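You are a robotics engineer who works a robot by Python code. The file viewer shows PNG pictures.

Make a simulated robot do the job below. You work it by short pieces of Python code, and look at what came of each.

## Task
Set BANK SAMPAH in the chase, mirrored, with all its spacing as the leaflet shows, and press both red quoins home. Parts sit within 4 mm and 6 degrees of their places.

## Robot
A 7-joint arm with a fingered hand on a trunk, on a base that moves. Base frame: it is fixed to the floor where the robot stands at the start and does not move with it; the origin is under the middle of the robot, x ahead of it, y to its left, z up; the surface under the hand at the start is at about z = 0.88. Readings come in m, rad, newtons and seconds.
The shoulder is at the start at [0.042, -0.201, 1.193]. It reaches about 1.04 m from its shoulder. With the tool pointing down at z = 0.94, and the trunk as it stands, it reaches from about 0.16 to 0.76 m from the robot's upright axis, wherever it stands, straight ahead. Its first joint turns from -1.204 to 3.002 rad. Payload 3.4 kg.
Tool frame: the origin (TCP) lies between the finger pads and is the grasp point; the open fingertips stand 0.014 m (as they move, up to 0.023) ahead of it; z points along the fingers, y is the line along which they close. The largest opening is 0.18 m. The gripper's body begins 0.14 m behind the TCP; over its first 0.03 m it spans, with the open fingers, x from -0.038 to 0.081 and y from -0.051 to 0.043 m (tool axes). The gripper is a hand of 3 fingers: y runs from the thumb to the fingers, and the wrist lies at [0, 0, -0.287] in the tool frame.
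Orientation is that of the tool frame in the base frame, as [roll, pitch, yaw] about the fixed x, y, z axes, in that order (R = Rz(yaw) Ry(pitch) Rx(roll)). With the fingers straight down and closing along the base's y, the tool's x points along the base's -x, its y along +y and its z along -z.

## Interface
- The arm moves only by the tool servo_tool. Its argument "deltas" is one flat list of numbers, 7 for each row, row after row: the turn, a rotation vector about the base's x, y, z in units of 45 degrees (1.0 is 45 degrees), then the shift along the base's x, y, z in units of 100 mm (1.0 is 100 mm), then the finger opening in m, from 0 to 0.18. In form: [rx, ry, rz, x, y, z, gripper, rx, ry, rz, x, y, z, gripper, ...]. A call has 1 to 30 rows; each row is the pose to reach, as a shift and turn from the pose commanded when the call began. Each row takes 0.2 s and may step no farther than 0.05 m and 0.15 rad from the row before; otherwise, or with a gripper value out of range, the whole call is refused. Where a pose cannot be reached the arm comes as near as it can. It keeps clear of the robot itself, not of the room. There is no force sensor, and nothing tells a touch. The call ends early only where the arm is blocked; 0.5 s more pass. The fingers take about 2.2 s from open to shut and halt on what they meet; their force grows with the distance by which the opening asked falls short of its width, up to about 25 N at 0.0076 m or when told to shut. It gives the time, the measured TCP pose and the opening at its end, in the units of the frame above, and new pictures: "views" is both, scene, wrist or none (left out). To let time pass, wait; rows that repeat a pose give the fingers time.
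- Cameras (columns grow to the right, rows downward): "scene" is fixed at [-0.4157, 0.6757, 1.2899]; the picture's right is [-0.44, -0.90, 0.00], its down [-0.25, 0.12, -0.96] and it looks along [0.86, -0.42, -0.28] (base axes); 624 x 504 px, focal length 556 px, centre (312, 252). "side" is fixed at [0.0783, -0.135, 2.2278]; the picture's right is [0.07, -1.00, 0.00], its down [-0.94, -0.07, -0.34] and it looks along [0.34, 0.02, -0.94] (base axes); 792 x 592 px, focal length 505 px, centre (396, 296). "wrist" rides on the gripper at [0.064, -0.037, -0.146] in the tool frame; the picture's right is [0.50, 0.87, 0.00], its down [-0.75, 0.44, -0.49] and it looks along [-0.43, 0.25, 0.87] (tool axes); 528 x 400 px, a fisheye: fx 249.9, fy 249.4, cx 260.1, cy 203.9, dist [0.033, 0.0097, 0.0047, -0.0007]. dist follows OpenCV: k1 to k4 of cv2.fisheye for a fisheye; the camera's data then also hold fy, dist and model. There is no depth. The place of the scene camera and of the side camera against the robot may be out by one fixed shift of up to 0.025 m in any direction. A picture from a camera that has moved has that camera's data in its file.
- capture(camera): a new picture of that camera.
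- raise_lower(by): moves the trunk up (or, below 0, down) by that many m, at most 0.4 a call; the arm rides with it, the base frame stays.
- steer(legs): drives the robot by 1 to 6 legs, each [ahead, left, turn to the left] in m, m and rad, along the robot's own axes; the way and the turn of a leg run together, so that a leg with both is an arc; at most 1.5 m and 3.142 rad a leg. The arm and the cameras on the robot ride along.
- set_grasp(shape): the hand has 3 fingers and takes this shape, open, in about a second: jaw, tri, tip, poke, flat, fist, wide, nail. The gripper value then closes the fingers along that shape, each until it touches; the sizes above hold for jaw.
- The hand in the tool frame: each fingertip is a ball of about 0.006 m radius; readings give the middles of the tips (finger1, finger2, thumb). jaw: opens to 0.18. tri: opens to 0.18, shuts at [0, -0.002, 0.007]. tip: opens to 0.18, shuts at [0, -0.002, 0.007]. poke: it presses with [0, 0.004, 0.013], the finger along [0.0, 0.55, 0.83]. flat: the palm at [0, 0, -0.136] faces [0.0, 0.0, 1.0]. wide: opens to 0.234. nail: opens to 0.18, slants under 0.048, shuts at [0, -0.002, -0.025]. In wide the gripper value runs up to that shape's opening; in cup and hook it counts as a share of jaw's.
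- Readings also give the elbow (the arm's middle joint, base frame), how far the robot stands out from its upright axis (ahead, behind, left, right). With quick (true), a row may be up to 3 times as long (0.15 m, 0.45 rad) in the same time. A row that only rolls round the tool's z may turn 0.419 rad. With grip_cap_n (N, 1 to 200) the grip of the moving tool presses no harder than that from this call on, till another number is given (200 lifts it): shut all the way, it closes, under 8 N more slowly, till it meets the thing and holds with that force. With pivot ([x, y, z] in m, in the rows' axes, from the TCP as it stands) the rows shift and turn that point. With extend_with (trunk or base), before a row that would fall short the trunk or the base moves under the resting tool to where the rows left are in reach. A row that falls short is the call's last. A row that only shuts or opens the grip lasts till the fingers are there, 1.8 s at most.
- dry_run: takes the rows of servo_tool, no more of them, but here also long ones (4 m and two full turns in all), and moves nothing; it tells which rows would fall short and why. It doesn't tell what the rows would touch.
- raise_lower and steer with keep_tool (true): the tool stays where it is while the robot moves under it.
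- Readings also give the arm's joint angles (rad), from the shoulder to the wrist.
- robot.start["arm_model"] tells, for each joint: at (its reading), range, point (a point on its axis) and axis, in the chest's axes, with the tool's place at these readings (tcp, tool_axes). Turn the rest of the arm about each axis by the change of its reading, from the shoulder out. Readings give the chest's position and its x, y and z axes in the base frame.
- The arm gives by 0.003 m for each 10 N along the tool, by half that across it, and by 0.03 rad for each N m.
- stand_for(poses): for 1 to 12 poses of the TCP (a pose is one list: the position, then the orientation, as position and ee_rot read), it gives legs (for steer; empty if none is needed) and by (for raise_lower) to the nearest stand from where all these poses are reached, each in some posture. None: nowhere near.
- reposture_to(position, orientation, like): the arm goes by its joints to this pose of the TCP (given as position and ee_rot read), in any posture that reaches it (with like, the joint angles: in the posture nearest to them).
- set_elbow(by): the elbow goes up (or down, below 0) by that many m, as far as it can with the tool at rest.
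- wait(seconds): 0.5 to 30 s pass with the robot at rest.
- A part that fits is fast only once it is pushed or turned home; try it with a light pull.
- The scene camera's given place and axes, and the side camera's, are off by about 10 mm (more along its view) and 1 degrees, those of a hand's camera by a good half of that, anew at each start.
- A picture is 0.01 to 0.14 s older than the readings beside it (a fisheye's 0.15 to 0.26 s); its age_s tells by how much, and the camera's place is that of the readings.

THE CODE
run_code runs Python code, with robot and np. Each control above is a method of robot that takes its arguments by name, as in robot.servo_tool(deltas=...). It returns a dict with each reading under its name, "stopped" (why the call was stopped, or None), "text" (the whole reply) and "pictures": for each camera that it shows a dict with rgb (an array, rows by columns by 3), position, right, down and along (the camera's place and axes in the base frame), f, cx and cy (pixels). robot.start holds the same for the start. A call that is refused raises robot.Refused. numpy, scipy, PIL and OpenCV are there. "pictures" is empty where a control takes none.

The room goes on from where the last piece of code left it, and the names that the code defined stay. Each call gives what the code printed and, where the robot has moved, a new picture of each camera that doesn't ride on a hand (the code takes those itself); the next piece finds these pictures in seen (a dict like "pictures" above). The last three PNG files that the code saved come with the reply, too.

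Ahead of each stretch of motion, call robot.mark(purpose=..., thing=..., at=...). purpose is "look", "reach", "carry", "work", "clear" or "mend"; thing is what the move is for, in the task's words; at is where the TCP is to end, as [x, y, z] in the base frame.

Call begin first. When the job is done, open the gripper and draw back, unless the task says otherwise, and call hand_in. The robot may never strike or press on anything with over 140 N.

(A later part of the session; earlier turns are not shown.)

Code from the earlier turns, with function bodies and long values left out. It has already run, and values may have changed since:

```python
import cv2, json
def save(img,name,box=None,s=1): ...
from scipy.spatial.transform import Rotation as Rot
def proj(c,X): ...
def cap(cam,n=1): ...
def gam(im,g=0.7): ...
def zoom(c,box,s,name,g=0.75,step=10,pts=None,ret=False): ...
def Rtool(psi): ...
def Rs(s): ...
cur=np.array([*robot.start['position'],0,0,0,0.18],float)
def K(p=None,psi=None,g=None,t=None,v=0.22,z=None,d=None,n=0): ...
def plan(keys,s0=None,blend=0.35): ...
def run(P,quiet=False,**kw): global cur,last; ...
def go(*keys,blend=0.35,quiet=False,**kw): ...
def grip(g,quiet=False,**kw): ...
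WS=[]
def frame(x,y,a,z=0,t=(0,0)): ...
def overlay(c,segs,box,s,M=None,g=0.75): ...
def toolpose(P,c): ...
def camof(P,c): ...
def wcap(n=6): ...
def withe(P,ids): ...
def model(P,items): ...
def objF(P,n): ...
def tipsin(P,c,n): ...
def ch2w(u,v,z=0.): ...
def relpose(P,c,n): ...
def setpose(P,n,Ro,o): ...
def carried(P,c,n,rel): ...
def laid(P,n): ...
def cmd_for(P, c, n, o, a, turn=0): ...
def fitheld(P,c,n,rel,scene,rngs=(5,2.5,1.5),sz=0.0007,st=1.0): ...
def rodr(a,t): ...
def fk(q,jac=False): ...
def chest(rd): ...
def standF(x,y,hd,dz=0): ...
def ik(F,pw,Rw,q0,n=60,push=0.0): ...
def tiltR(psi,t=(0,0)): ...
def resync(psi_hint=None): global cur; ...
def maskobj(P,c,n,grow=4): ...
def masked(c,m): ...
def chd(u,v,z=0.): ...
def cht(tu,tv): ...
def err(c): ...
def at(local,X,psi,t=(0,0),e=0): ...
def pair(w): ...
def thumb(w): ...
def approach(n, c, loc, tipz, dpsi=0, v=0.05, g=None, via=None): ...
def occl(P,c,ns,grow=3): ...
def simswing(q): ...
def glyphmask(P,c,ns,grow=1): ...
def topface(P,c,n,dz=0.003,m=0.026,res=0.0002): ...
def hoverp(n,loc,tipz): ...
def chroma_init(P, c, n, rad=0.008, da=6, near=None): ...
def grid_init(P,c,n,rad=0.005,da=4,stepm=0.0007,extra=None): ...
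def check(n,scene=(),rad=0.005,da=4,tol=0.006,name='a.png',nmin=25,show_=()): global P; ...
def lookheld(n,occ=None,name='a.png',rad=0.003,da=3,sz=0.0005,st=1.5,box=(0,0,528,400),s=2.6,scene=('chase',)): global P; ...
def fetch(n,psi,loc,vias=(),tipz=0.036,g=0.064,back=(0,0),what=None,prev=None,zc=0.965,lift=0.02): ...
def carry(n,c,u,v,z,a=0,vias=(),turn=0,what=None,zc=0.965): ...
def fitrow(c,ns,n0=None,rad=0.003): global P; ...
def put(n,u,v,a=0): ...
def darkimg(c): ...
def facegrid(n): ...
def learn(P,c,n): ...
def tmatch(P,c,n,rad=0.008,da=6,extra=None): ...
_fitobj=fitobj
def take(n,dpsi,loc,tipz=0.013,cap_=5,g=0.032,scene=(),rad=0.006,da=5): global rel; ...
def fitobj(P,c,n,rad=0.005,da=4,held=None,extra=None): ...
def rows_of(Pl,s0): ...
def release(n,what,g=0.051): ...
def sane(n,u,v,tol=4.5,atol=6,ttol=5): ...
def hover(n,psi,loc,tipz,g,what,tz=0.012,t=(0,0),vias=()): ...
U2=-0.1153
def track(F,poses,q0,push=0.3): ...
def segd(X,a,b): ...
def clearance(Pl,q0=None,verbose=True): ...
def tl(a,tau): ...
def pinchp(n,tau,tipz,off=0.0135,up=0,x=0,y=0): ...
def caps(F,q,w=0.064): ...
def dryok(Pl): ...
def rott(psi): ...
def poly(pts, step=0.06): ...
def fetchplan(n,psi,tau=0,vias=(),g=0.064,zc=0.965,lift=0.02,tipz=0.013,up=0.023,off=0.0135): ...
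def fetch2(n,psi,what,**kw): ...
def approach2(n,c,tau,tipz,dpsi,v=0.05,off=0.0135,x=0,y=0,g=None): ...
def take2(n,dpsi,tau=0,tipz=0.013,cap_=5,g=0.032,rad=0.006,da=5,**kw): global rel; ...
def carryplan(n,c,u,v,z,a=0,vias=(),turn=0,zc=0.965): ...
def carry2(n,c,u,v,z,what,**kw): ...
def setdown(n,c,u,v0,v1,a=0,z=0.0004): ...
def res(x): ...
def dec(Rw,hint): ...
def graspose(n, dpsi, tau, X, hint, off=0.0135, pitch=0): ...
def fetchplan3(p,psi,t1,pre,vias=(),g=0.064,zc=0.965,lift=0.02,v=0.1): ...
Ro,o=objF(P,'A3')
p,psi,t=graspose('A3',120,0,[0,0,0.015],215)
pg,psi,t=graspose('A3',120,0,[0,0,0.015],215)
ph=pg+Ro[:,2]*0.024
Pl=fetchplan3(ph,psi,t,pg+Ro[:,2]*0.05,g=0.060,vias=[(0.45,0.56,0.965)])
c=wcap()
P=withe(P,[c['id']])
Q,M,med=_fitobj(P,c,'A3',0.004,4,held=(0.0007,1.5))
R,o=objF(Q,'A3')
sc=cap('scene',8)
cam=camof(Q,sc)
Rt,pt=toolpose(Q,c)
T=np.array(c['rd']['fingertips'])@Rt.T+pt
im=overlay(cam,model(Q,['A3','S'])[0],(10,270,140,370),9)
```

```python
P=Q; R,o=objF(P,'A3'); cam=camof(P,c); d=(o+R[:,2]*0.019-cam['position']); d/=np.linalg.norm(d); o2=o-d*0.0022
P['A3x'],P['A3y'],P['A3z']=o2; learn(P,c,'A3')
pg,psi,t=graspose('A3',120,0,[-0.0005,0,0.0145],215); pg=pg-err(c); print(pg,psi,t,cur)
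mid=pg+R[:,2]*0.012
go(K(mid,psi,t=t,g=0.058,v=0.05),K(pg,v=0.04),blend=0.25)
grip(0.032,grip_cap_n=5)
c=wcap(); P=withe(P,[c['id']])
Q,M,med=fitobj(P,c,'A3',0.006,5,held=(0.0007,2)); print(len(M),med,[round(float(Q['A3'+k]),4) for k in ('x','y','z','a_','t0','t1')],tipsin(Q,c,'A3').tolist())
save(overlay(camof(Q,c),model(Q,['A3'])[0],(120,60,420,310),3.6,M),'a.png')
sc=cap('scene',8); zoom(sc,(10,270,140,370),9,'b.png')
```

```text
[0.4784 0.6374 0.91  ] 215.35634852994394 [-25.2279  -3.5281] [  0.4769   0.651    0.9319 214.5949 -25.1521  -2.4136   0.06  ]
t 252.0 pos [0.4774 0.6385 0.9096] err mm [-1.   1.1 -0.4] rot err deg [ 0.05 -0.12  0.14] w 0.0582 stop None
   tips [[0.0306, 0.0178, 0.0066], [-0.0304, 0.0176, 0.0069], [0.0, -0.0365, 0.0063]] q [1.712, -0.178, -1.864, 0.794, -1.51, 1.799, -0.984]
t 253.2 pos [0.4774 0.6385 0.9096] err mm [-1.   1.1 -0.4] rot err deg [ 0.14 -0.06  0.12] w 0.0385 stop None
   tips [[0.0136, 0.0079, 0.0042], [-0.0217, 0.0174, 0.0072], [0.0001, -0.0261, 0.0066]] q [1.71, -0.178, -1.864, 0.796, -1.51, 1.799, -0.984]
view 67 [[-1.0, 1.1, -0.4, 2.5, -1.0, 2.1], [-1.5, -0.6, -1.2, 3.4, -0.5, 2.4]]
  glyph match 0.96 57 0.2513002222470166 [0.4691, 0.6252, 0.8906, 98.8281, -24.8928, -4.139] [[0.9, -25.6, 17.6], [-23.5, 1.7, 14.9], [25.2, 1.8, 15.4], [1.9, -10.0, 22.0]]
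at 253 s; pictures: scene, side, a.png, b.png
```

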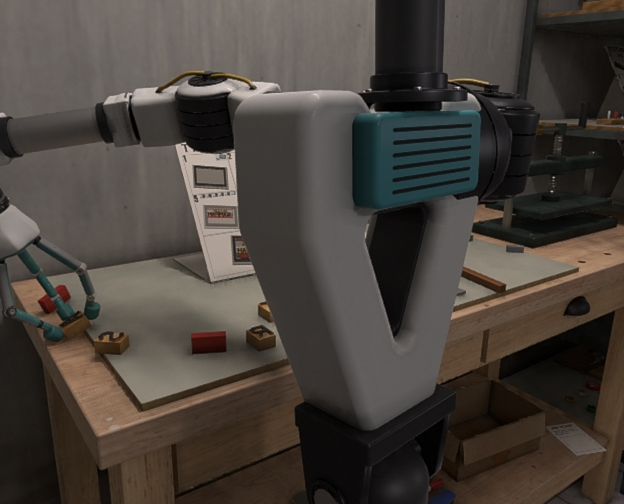

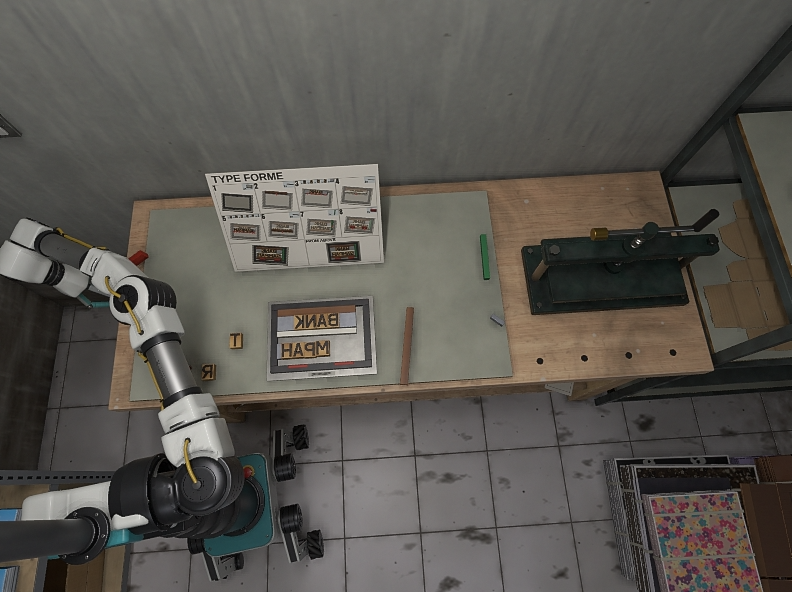

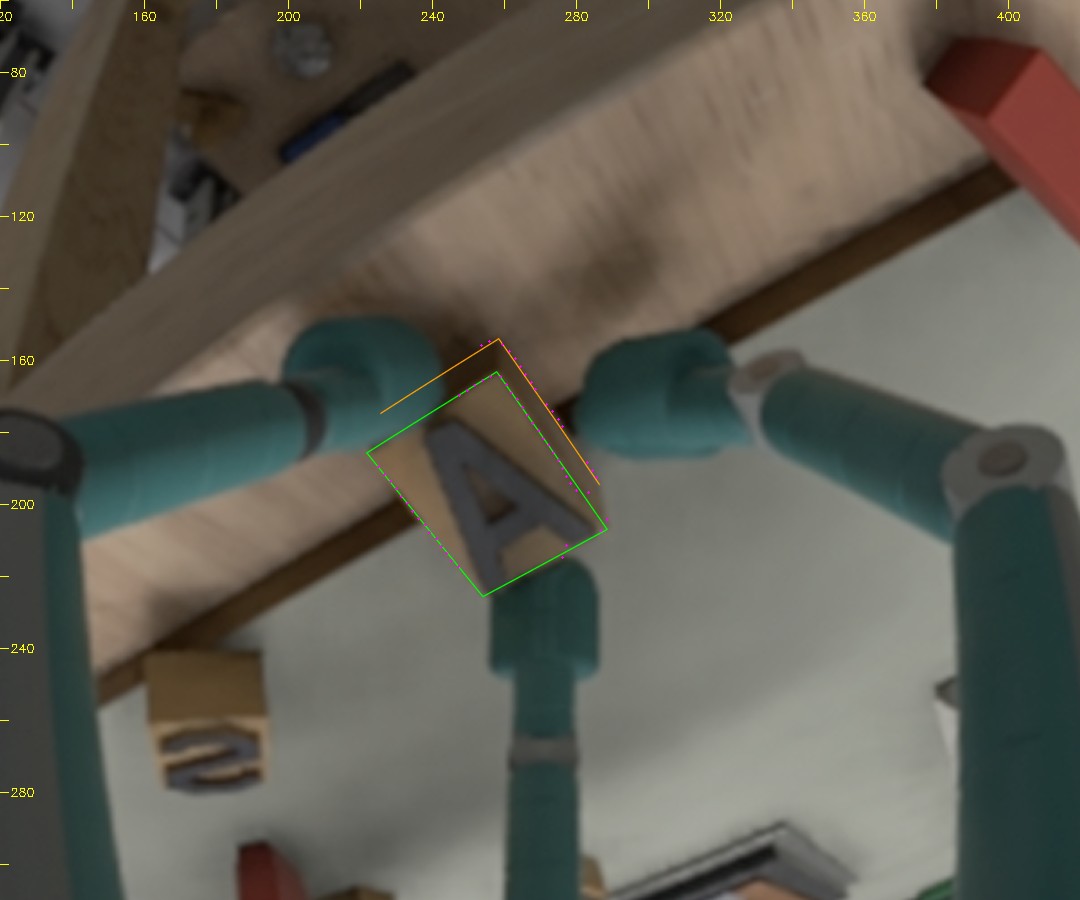

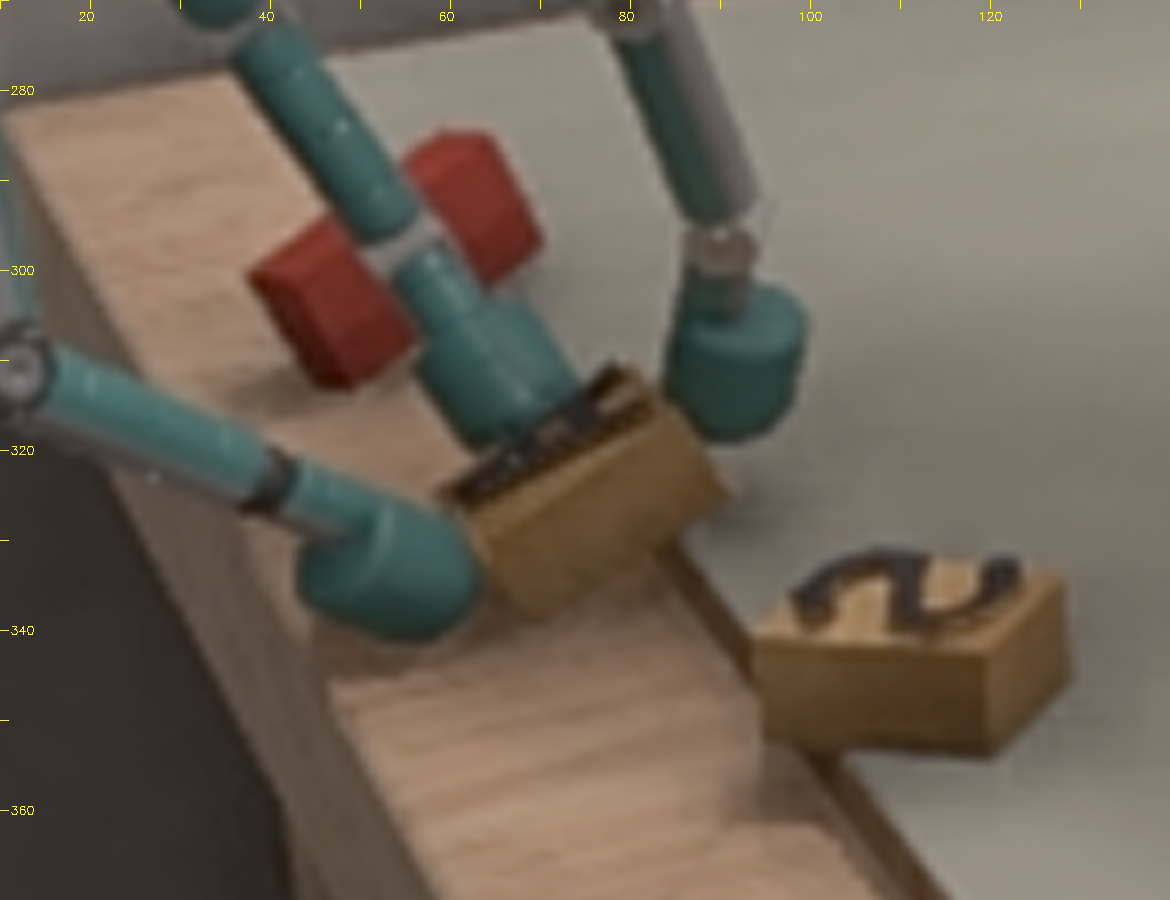

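```python
P=Q; rel=relpose(P,c,'A3')
def cmd6(n,c,o,a,hint,tt=(0,0)):
    Ro,oc=objF(P,n); D=frame(0,0,a,0,tt)[0]@Ro.T; R,p=toolpose(P,c)
    psi,t=dec(D@Rs(c['cmd']),hint); return o+D@(p-oc)-(p-c['cmd'][:3]),psi,t
def carryplan6(n,c,u,v,z,hint,a=0,vias=(),zc=0.965,l0=0.03):
    p,psi,t1=cmd6(n,c,ch2w(u,v,z),P['ca']+a,hint); zc=max(zc,p[2]+0.01); ps0=cur[3]; t0=cur[4:6].copy(); up=-Rs(cur)[:,2]
    s=cur[:3]+up*l0; pts,fr=poly([s]+list(vias)+[[p[0],p[1],zc]],0.04)
    ks=[K(d=up*0.012,v=0.05),K(s,v=0.1)]+[K(v_,ps0+(psi-ps0)*f,t=t0+(t1-t0)*min(1,f*1.5)) for v_,f in zip(pts,fr)]+[K(p,v=0.08)]
    return plan(ks),p-[0,0,z]
Pl,p=carryplan6('A3',c,U2,-0.159,0.026,128,vias=[(0.478,0.62,0.965)]); clearance(Pl); dryok(Pl); print(Pl[-1])
robot.mark(purpose='carry',thing='sort A',at=p.tolist()); run(Pl)
c=lookheld('A3',st=2); sane('A3',U2,-0.159); rel=relpose(P,c,'A3'); fitrow(c,['M','Pp'],'A3')
```

```text
leaflet clearance 0.109 fing row 8 of 19; joint margin 0.18; end q [ 1.93  1.79 -1.75  2.01 -1.57  1.7  -0.1 ] elbow [ 0.09 -0.15  1.19]
[  0.3808   0.0467   0.9511 124.4267   0.5957   0.3215   0.032 ]
t 258.3 pos [0.3834 0.0464 0.9496] err mm [ 2.6 -0.3 -1.5] rot err deg [-0.25  0.09  0.51] w 0.0384 stop None
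   tips [[0.0136, 0.0079, 0.0042], [-0.023, 0.0169, 0.0066], [0.0001, -0.0261, 0.0066]] q [1.82, 1.772, -1.621, 2.028, -1.543, 1.707, -0.073]
view 68 [[2.6, -0.3, -1.5, -4.4, 1.6, 9.0], [0.9, -0.1, -1.3, -2.2, 2.6, 7.0]]
n 165 tool err mm/mrad [ 0.8 -0.3  0.1 -4.8  3.1  4.9]
  glyph match 0.97 A3 n 53 med 0.09 in chase [-112.8 -159.4   26.3   -1.8] tilt [ 1.  -0.4] tips [[1.4, -25.7, 18.1], [-24.1, 2.0, 15.8], [24.7, 2.4, 15.0], [1.9, -10.0, 22.1]]
  glyph match 0.91 M 11 0.17 [-114.4 -120.6    0.     0.9]
  glyph match 0.96 Pp 41 0.37 [-116.5  -87.3    0.     0.9]
at 258 s; pictures: scene, side, a.png
```

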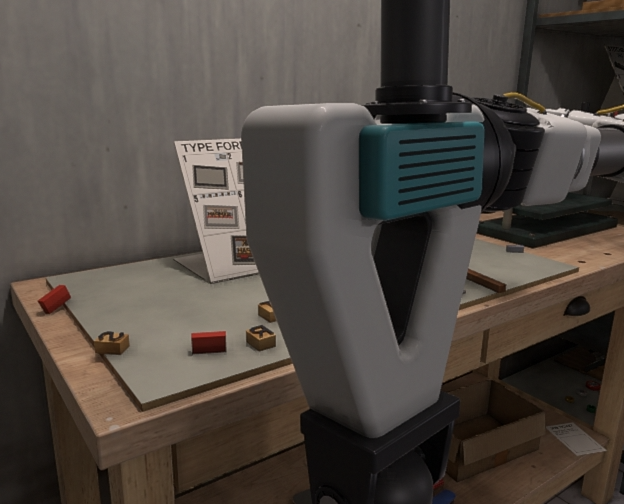

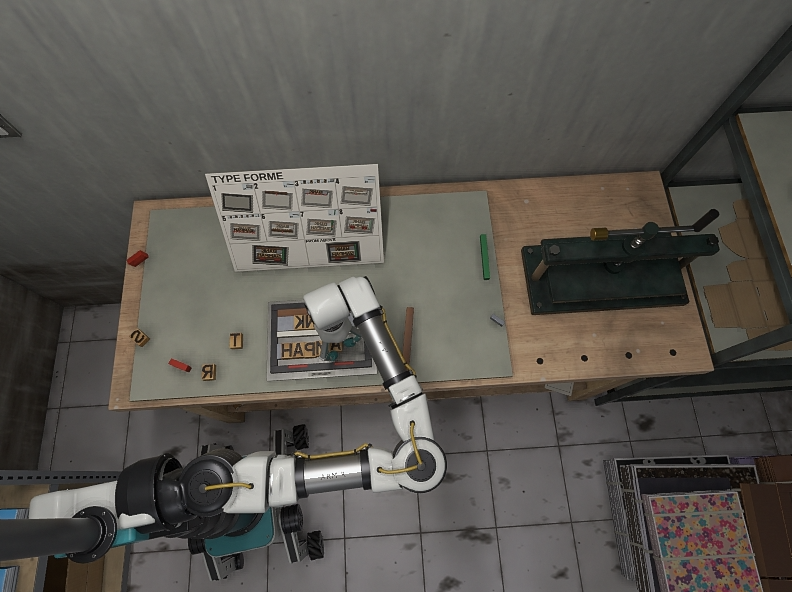

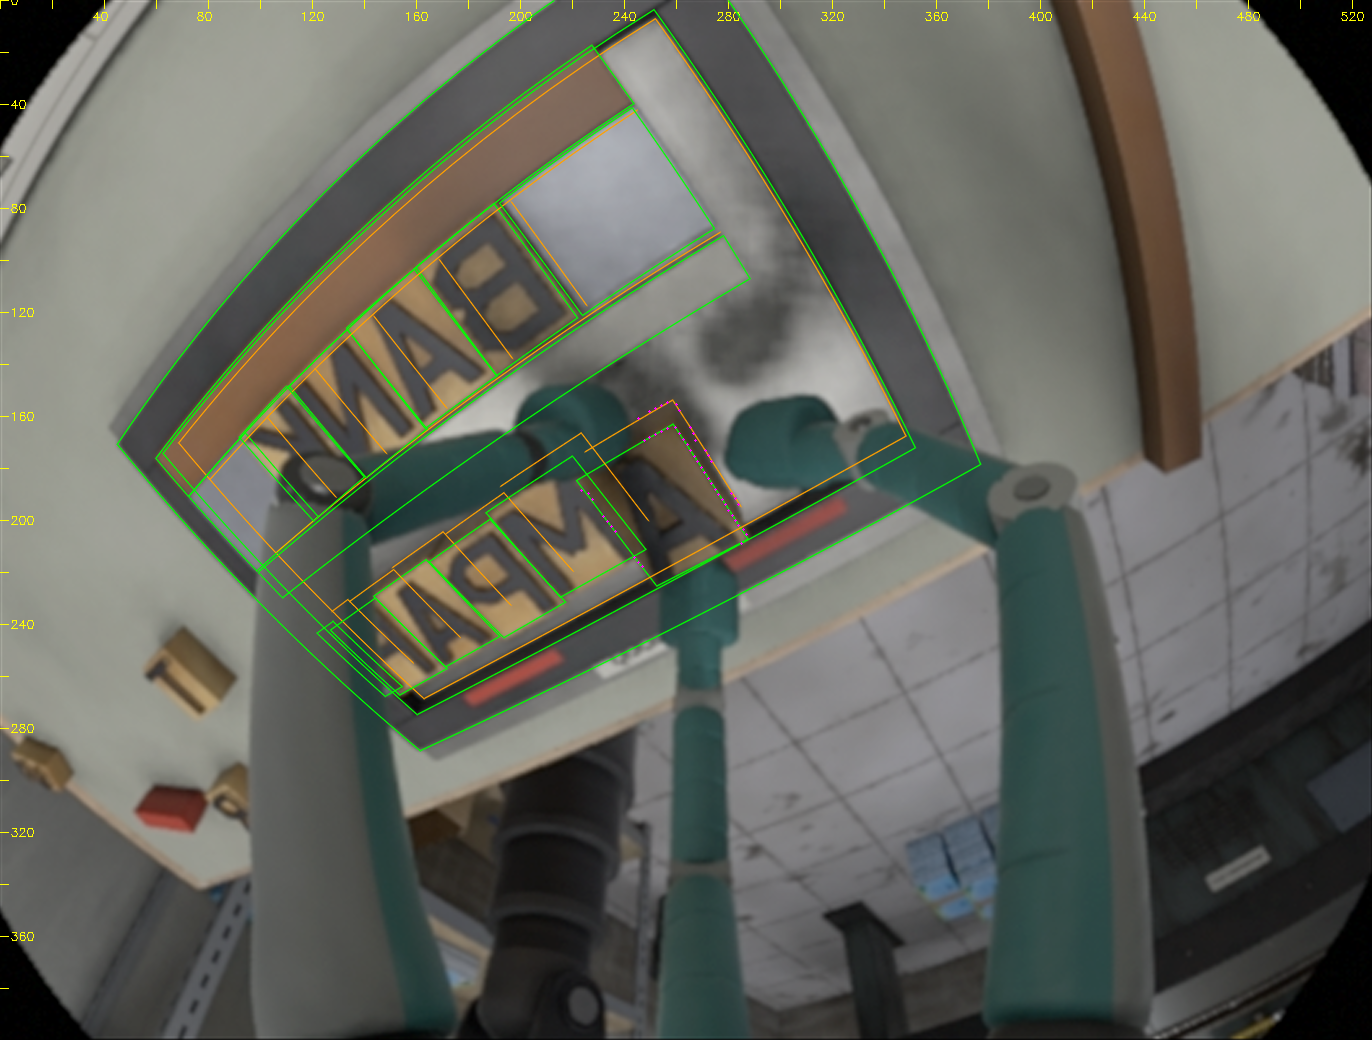

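```python
setdown('A3',c,U2,-0.1583,-0.1503,z=0.0002)
c=lookheld('A3',st=2); fitrow(c,['M','Pp'],'A3')
```

```text
t 259.8 pos [0.3788 0.0542 0.9226] err mm [ 1.3 -1.3 -2.4] rot err deg [-0.25  0.16  0.16] w 0.0384 stop None
   tips [[0.0136, 0.0079, 0.0042], [-0.0225, 0.017, 0.007], [-0.0004, -0.0254, 0.0069]] q [1.777, 1.777, -1.656, 2.058, -1.569, 1.635, -0.079]
view 69 [[1.3, -1.3, -2.4, -4.3, 2.9, 2.8], [-0.8, -1.6, -1.5, -3.1, 1.8, 1.0]]
n 213 tool err mm/mrad [-0.4 -1.9 -0.6 -7.7  5.   0.8]
  glyph match 0.98 A3 n 47 med 0.17 in chase [-116.8 -152.3   -0.6   -0.2] tilt [ 1.  -0.2] tips [[1.4, -25.2, 18.1], [-24.0, 2.1, 15.4], [23.8, 3.1, 14.7], [1.8, -9.4, 22.1]]
  glyph match 0.98 M 19 0.19 [-114.3 -120.2    0.     0.7]
  glyph match 0.96 Pp 48 0.36 [-116.4  -86.9    0.     0.8]
at 260 s; pictures: scene, side, a.png
```

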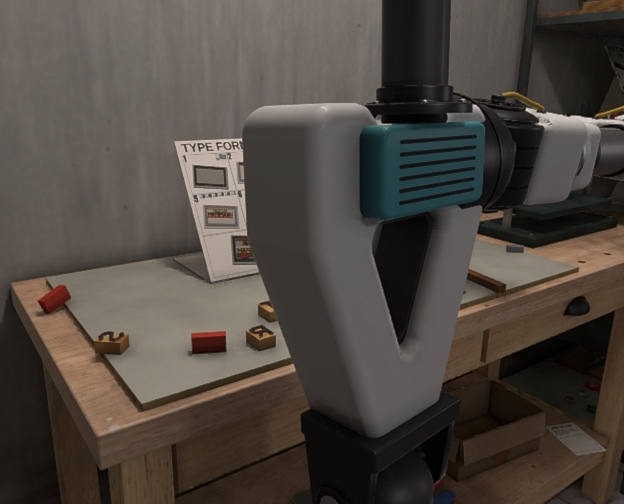

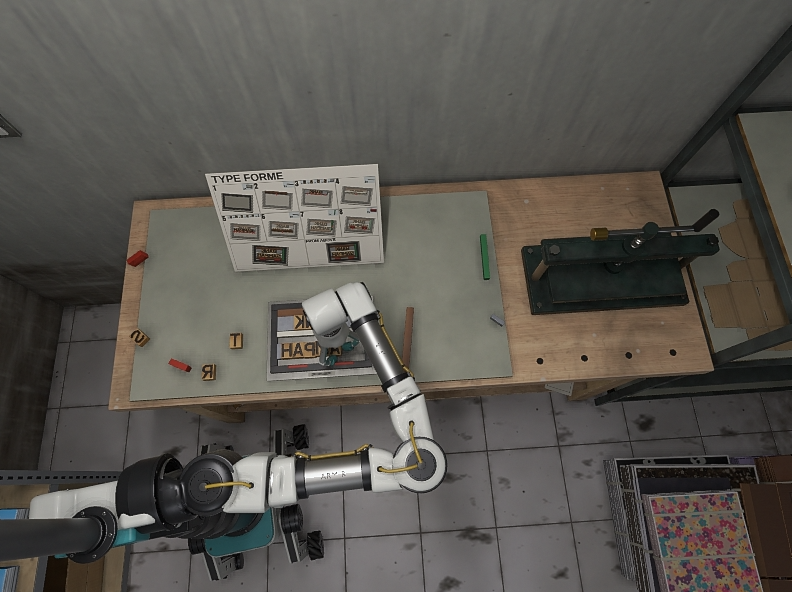

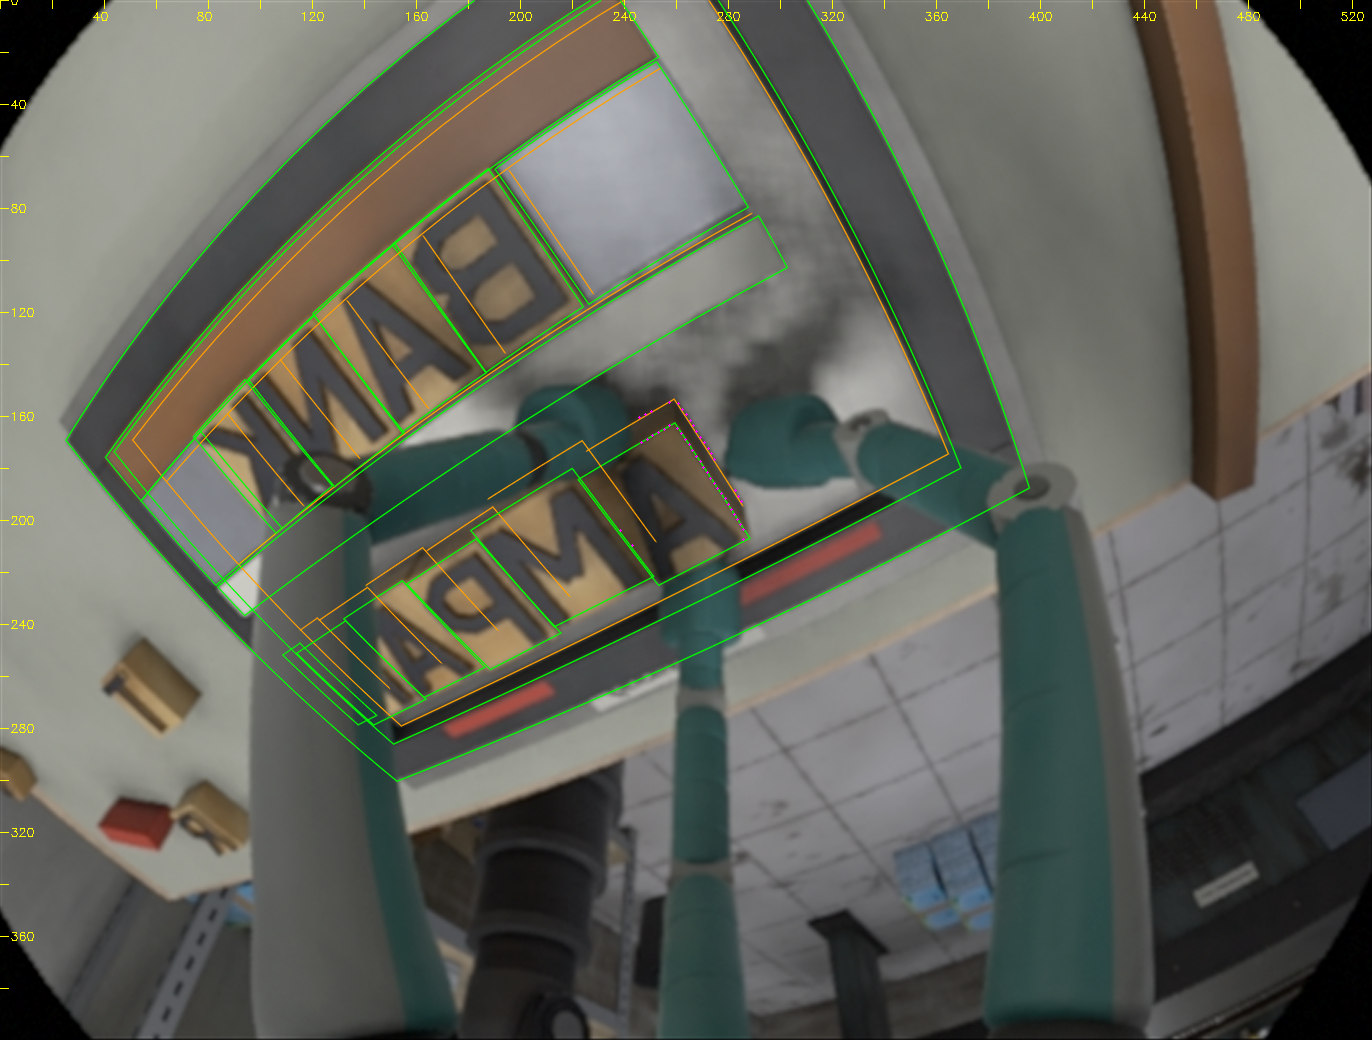

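```python
def rect(P,cc,n,dz=0.003,s=8,half=(0.024,0.019)):
    R,o=objF(P,n); xs=np.arange(half[0],-half[0],-0.001/s); ys=np.arange(half[1],-half[1],-0.001/s)
    G=np.stack([*np.meshgrid(xs,ys,indexing='ij'),np.full((len(xs),len(ys)),P['sh']+dz)],-1)
    uv=proj(camof(P,cc),G@R.T+o).astype(np.float32); return gam(cv2.remap(cc['rgb'],uv[...,0],uv[...,1],cv2.INTER_CUBIC),0.7)
rows=[]
tiles=[]
for i in (14,49,67,25,24):
    P=withe(P,[i]); tiles.append(rect(P,WS[i],'S',s=6))
rows=[np.hstack(tiles),np.hstack([t_[::-1,::-1] for t_ in tiles])]
save(np.vstack(rows),'a.png')
zoom(WS[58],(170,0,330,90),8,'b.png')
```

```text
at 260 s; pictures: a.png, b.png
```

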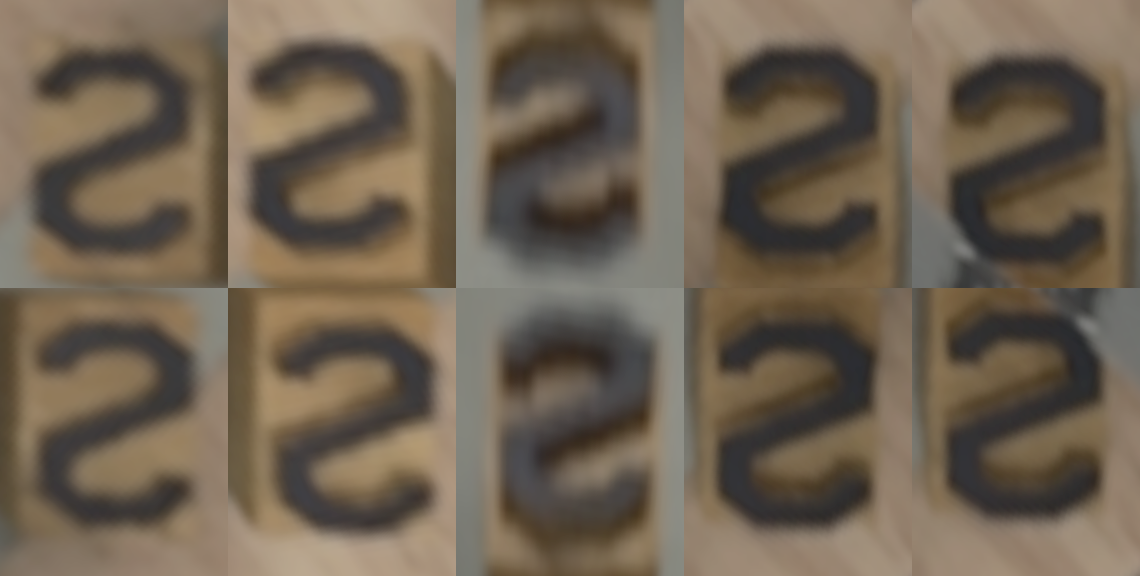

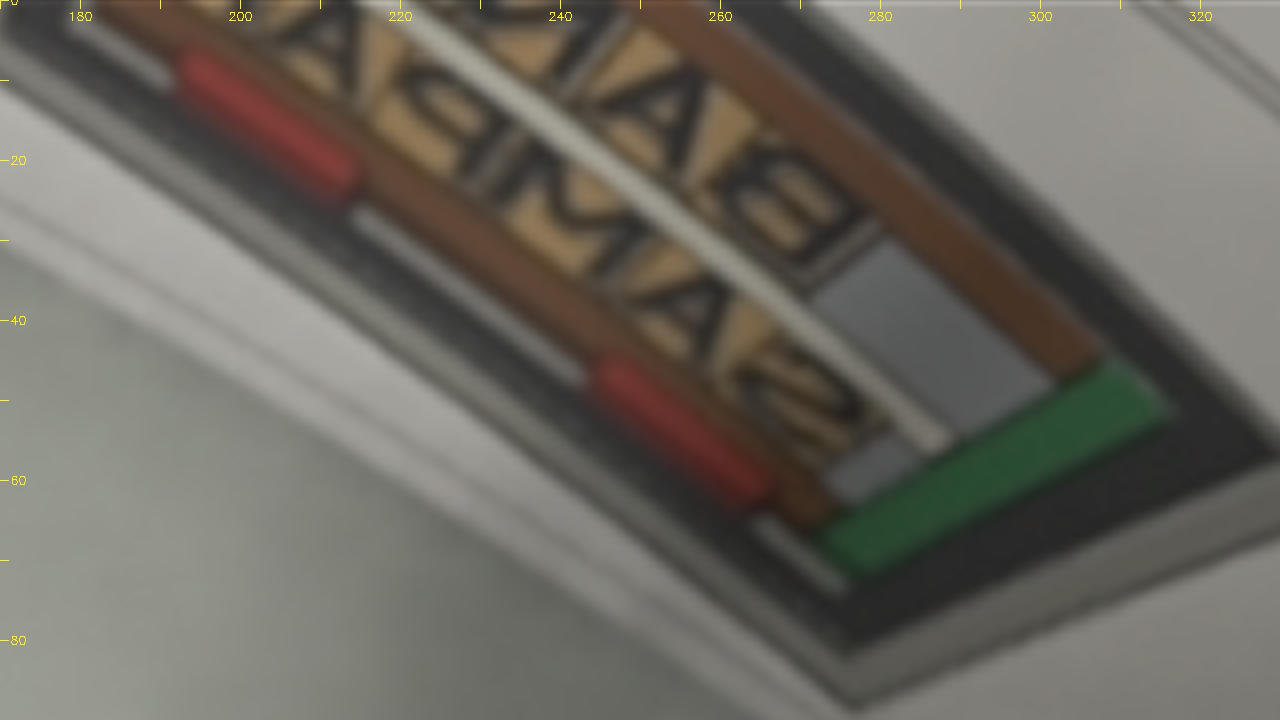

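```python
release('A3','sort A')
fetch2('S',P['Sa_']+120,'sort S',tau=10,zc=0.968)
c=check('S',(),rad=0.007,da=5,tol=0.008)
save(c['rgb'],'b.png',s=2.4)
```

```text
leaflet clearance 0.173 fing row 10 of 18; joint margin 0.29; end q [ 1.75  0.24 -1.64  1.67 -1.59  1.64  0.2 ] elbow [0.42 0.26 1.25]
t 265.4 pos [0.3802 0.5825 0.9393] err mm [ 0.6 -1.7 -0.4] rot err deg [ 0.12 -0.18  0.13] w 0.0638 stop None
   tips [[0.0328, 0.0189, 0.0073], [-0.0324, 0.0193, 0.0071], [0.0006, -0.0383, 0.0066]] q [1.731, 0.25, -1.635, 1.688, -1.613, 1.637, 0.208]
view 70 [[0.6, -1.7, -0.4, 2.1, -3.2, 2.3], [-1.6, -1.5, 0.3, 2.9, -0.9, 2.1]]
S n 51 med 0.21 shift 3.1 mm at [ 0.3673  0.589  55.1093] tips [[2.4, -51.4, 45.3], [-31.2, 3.6, 35.6], [35.1, 4.8, 36.2], [1.9, -12.8, 45.9]]
at 265 s; pictures: scene, side, a.png, b.png
```

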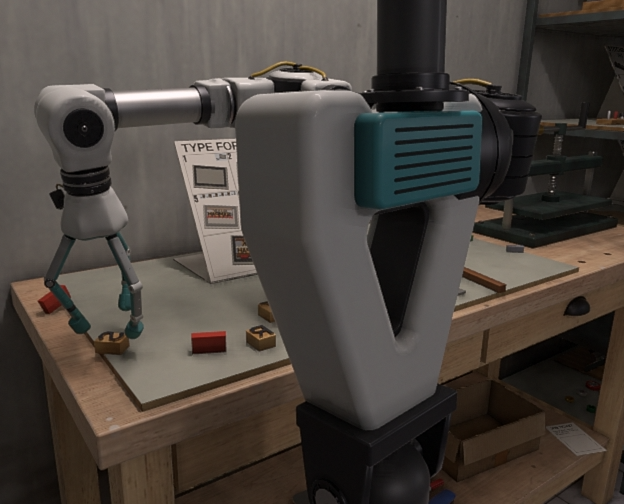

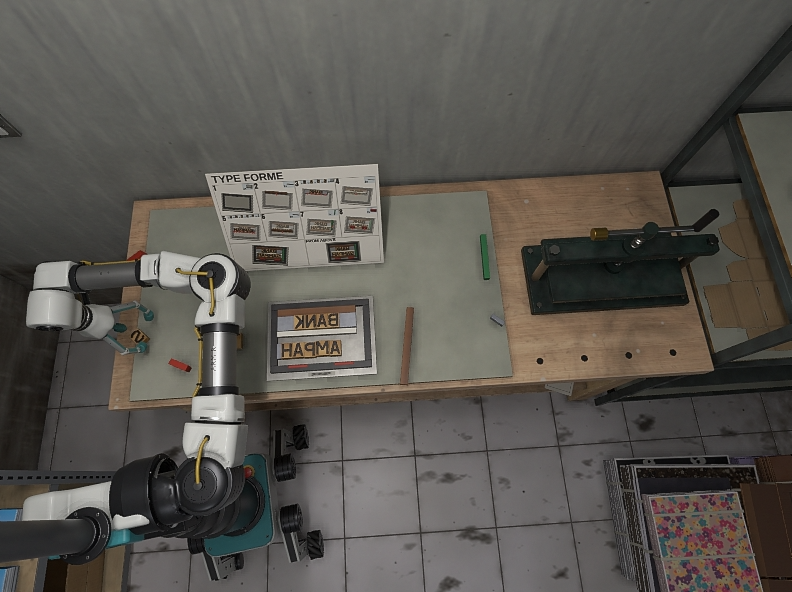

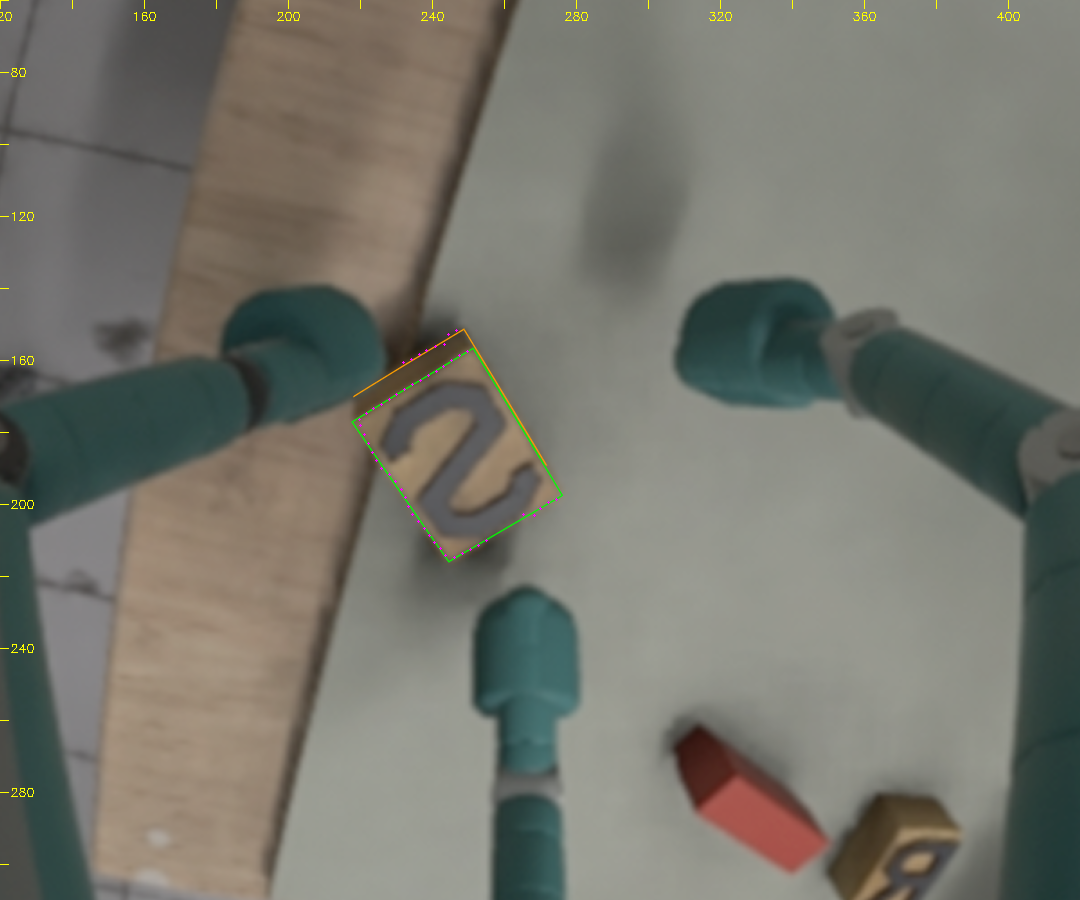

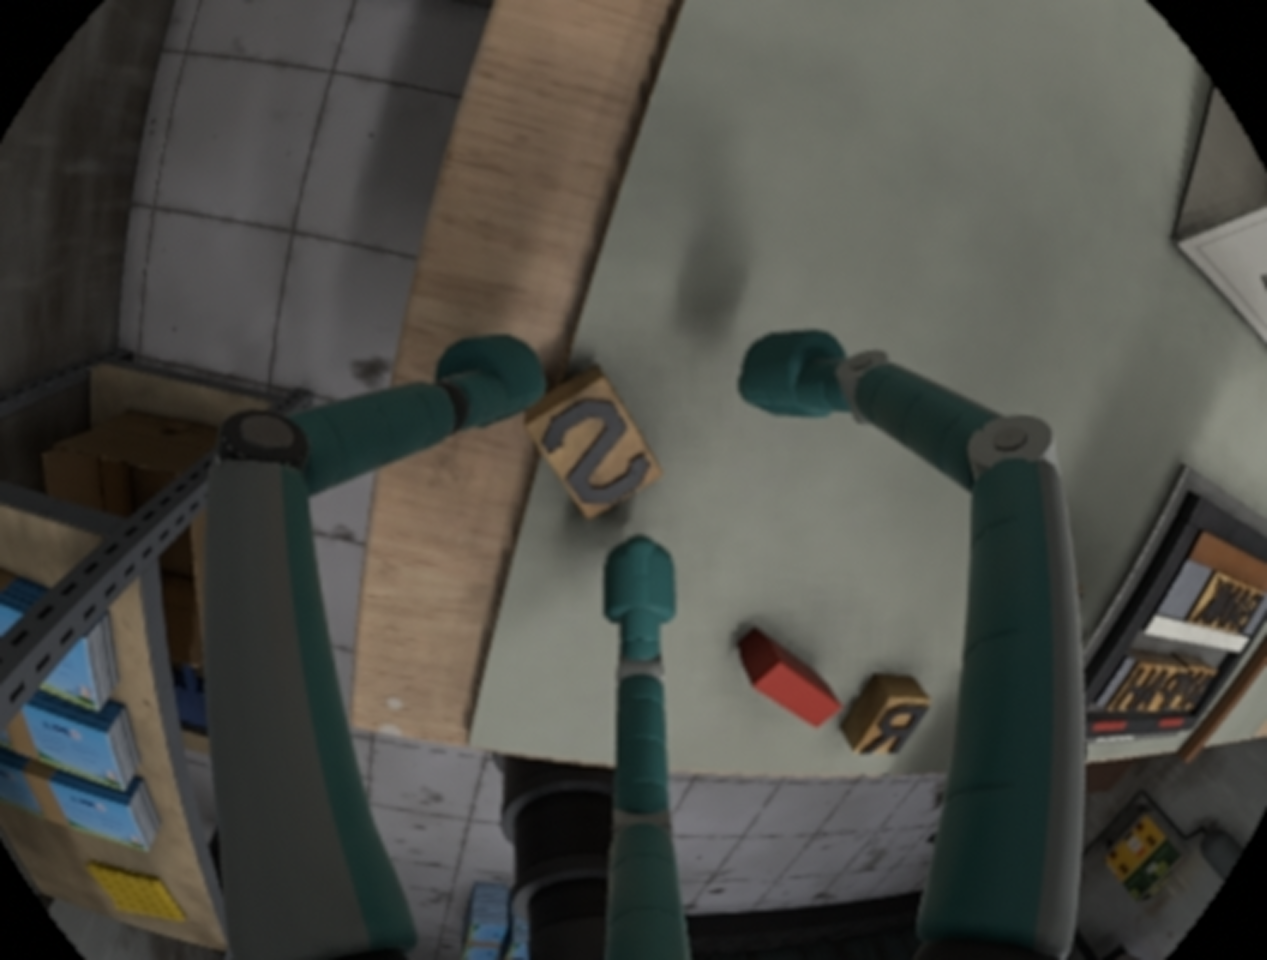

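```python
learn(P,c,'S')
approach2('S',c,10,0.013,120); grip(0.032,grip_cap_n=5)
c=check('S',(),name='b.png',tol=0.010,rad=0.008); rel=relpose(P,c,'S')
Pl,p=carryplan('S',c,U2,-0.1885,0.026,zc=0.968); clearance(Pl); print(Pl[-1])
```

```text
t 267.8 pos [0.3794 0.5822 0.9158] err mm [ 1.5 -0.9 -0.6] rot err deg [ 0.12 -0.06  0.37] w 0.0408 stop None
   tips [[0.0155, 0.0085, 0.005], [-0.022, 0.0167, 0.0068], [-0.0001, -0.027, 0.0067]] q [1.698, 0.248, -1.658, 1.688, -1.644, 1.609, 0.222]
view 71 [[1.5, -0.9, -0.6, 2.0, -1.1, 6.4], [-0.8, -0.8, 0.4, 2.6, 0.2, 6.4]]
  glyph match 0.99 S n 27 med 0.32 shift 1.9 mm at [ 0.3687  0.5877 58.2749] tips [[-0.1, -28.6, 20.7], [-24.5, 0.3, 14.0], [24.4, 0.7, 13.7], [0.4, -10.3, 22.6]]
leaflet clearance 0.173 fing row 7 of 19; joint margin 0.20; end q [ 1.83  1.76 -1.65  2.06 -1.7   1.77 -0.05] elbow [ 0.1  -0.15  1.2 ]
[  0.3824   0.0177   0.9513 124.5125  -9.9679  -0.8003   0.032 ]
at 268 s; pictures: scene, side, b.png
```

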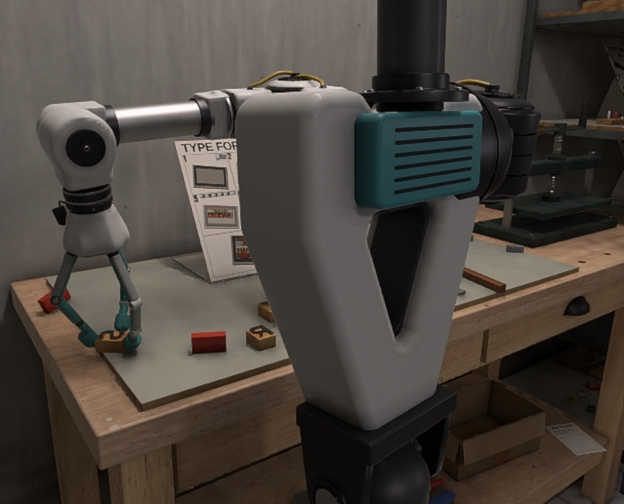

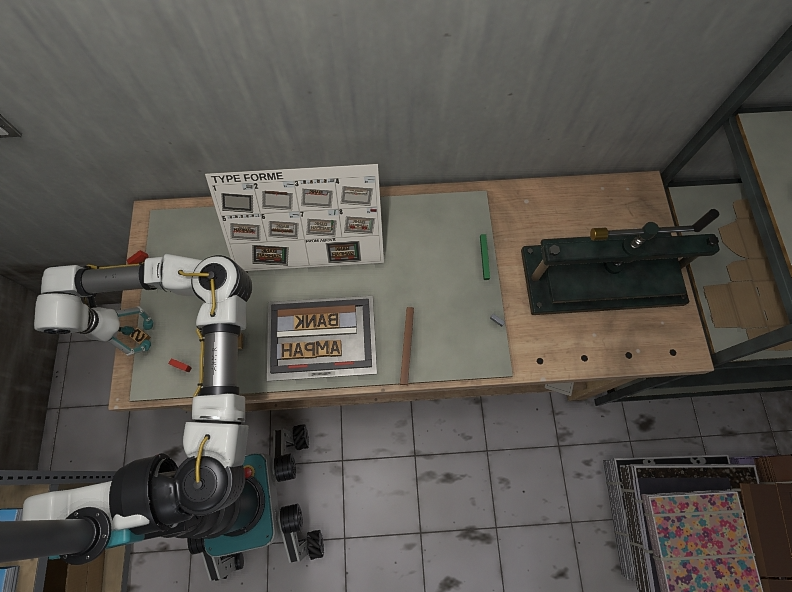

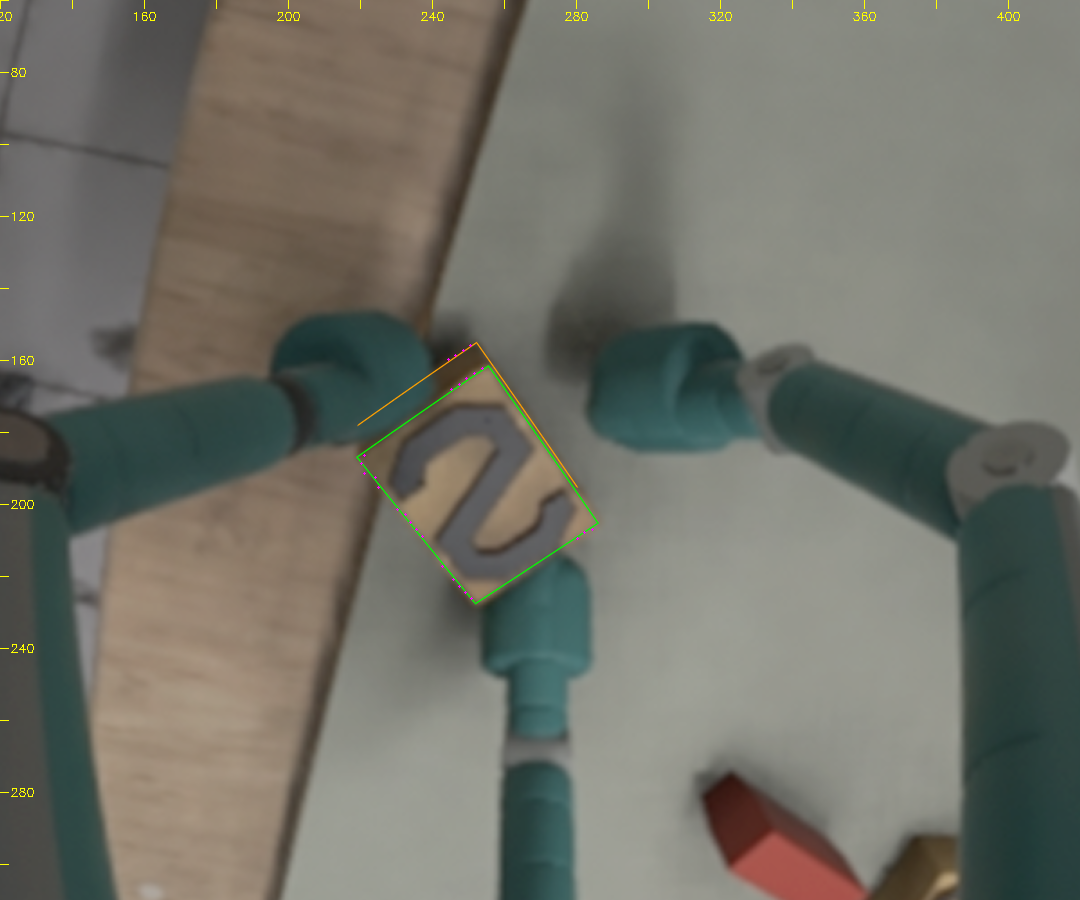

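```python
carry2('S',c,U2,-0.1885,0.026,'sort S',zc=0.968)
c=lookheld('S',st=2); sane('S',U2,-0.1885); rel=relpose(P,c,'S'); fitrow(c,['A3','M'],'S')
```

```text
leaflet clearance 0.173 fing row 7 of 19; joint margin 0.20; end q [ 1.83  1.76 -1.65  2.06 -1.7   1.77 -0.05] elbow [ 0.1  -0.15  1.2 ]
t 272.2 pos [0.3816 0.0168 0.9506] err mm [-0.8 -0.9 -0.7] rot err deg [-0.09 -0.07  0.16] w 0.0408 stop None
   tips [[0.0155, 0.0085, 0.005], [-0.0235, 0.0143, 0.0067], [-0.0001, -0.027, 0.0067]] q [1.737, 1.747, -1.552, 2.08, -1.689, 1.775, -0.019]
view 72 [[-0.8, -0.9, -0.7, -1.5, -1.2, 2.8], [-2.1, -2.1, -1.7, -2.4, -0.9, 2.3]]
n 159 tool err mm/mrad [-1.7 -0.   1.7 -3.8  2.7  1.1]
  glyph match 0.98 S n 28 med 0.17 in chase [-116.7 -187.6   27.5   -2.1] tilt [-0.8  1. ] tips [[0.4, -29.1, 20.5], [-23.4, 1.5, 13.3], [24.1, 1.0, 14.0], [0.4, -10.9, 22.5]]
  glyph match 0.97 A3 21 1.08 [-115.9 -153.4    0.    -0.3]
  glyph match 0.97 M 48 0.29 [-114.4 -120.7    0.     0.5]
at 272 s; pictures: scene, side, a.png
```

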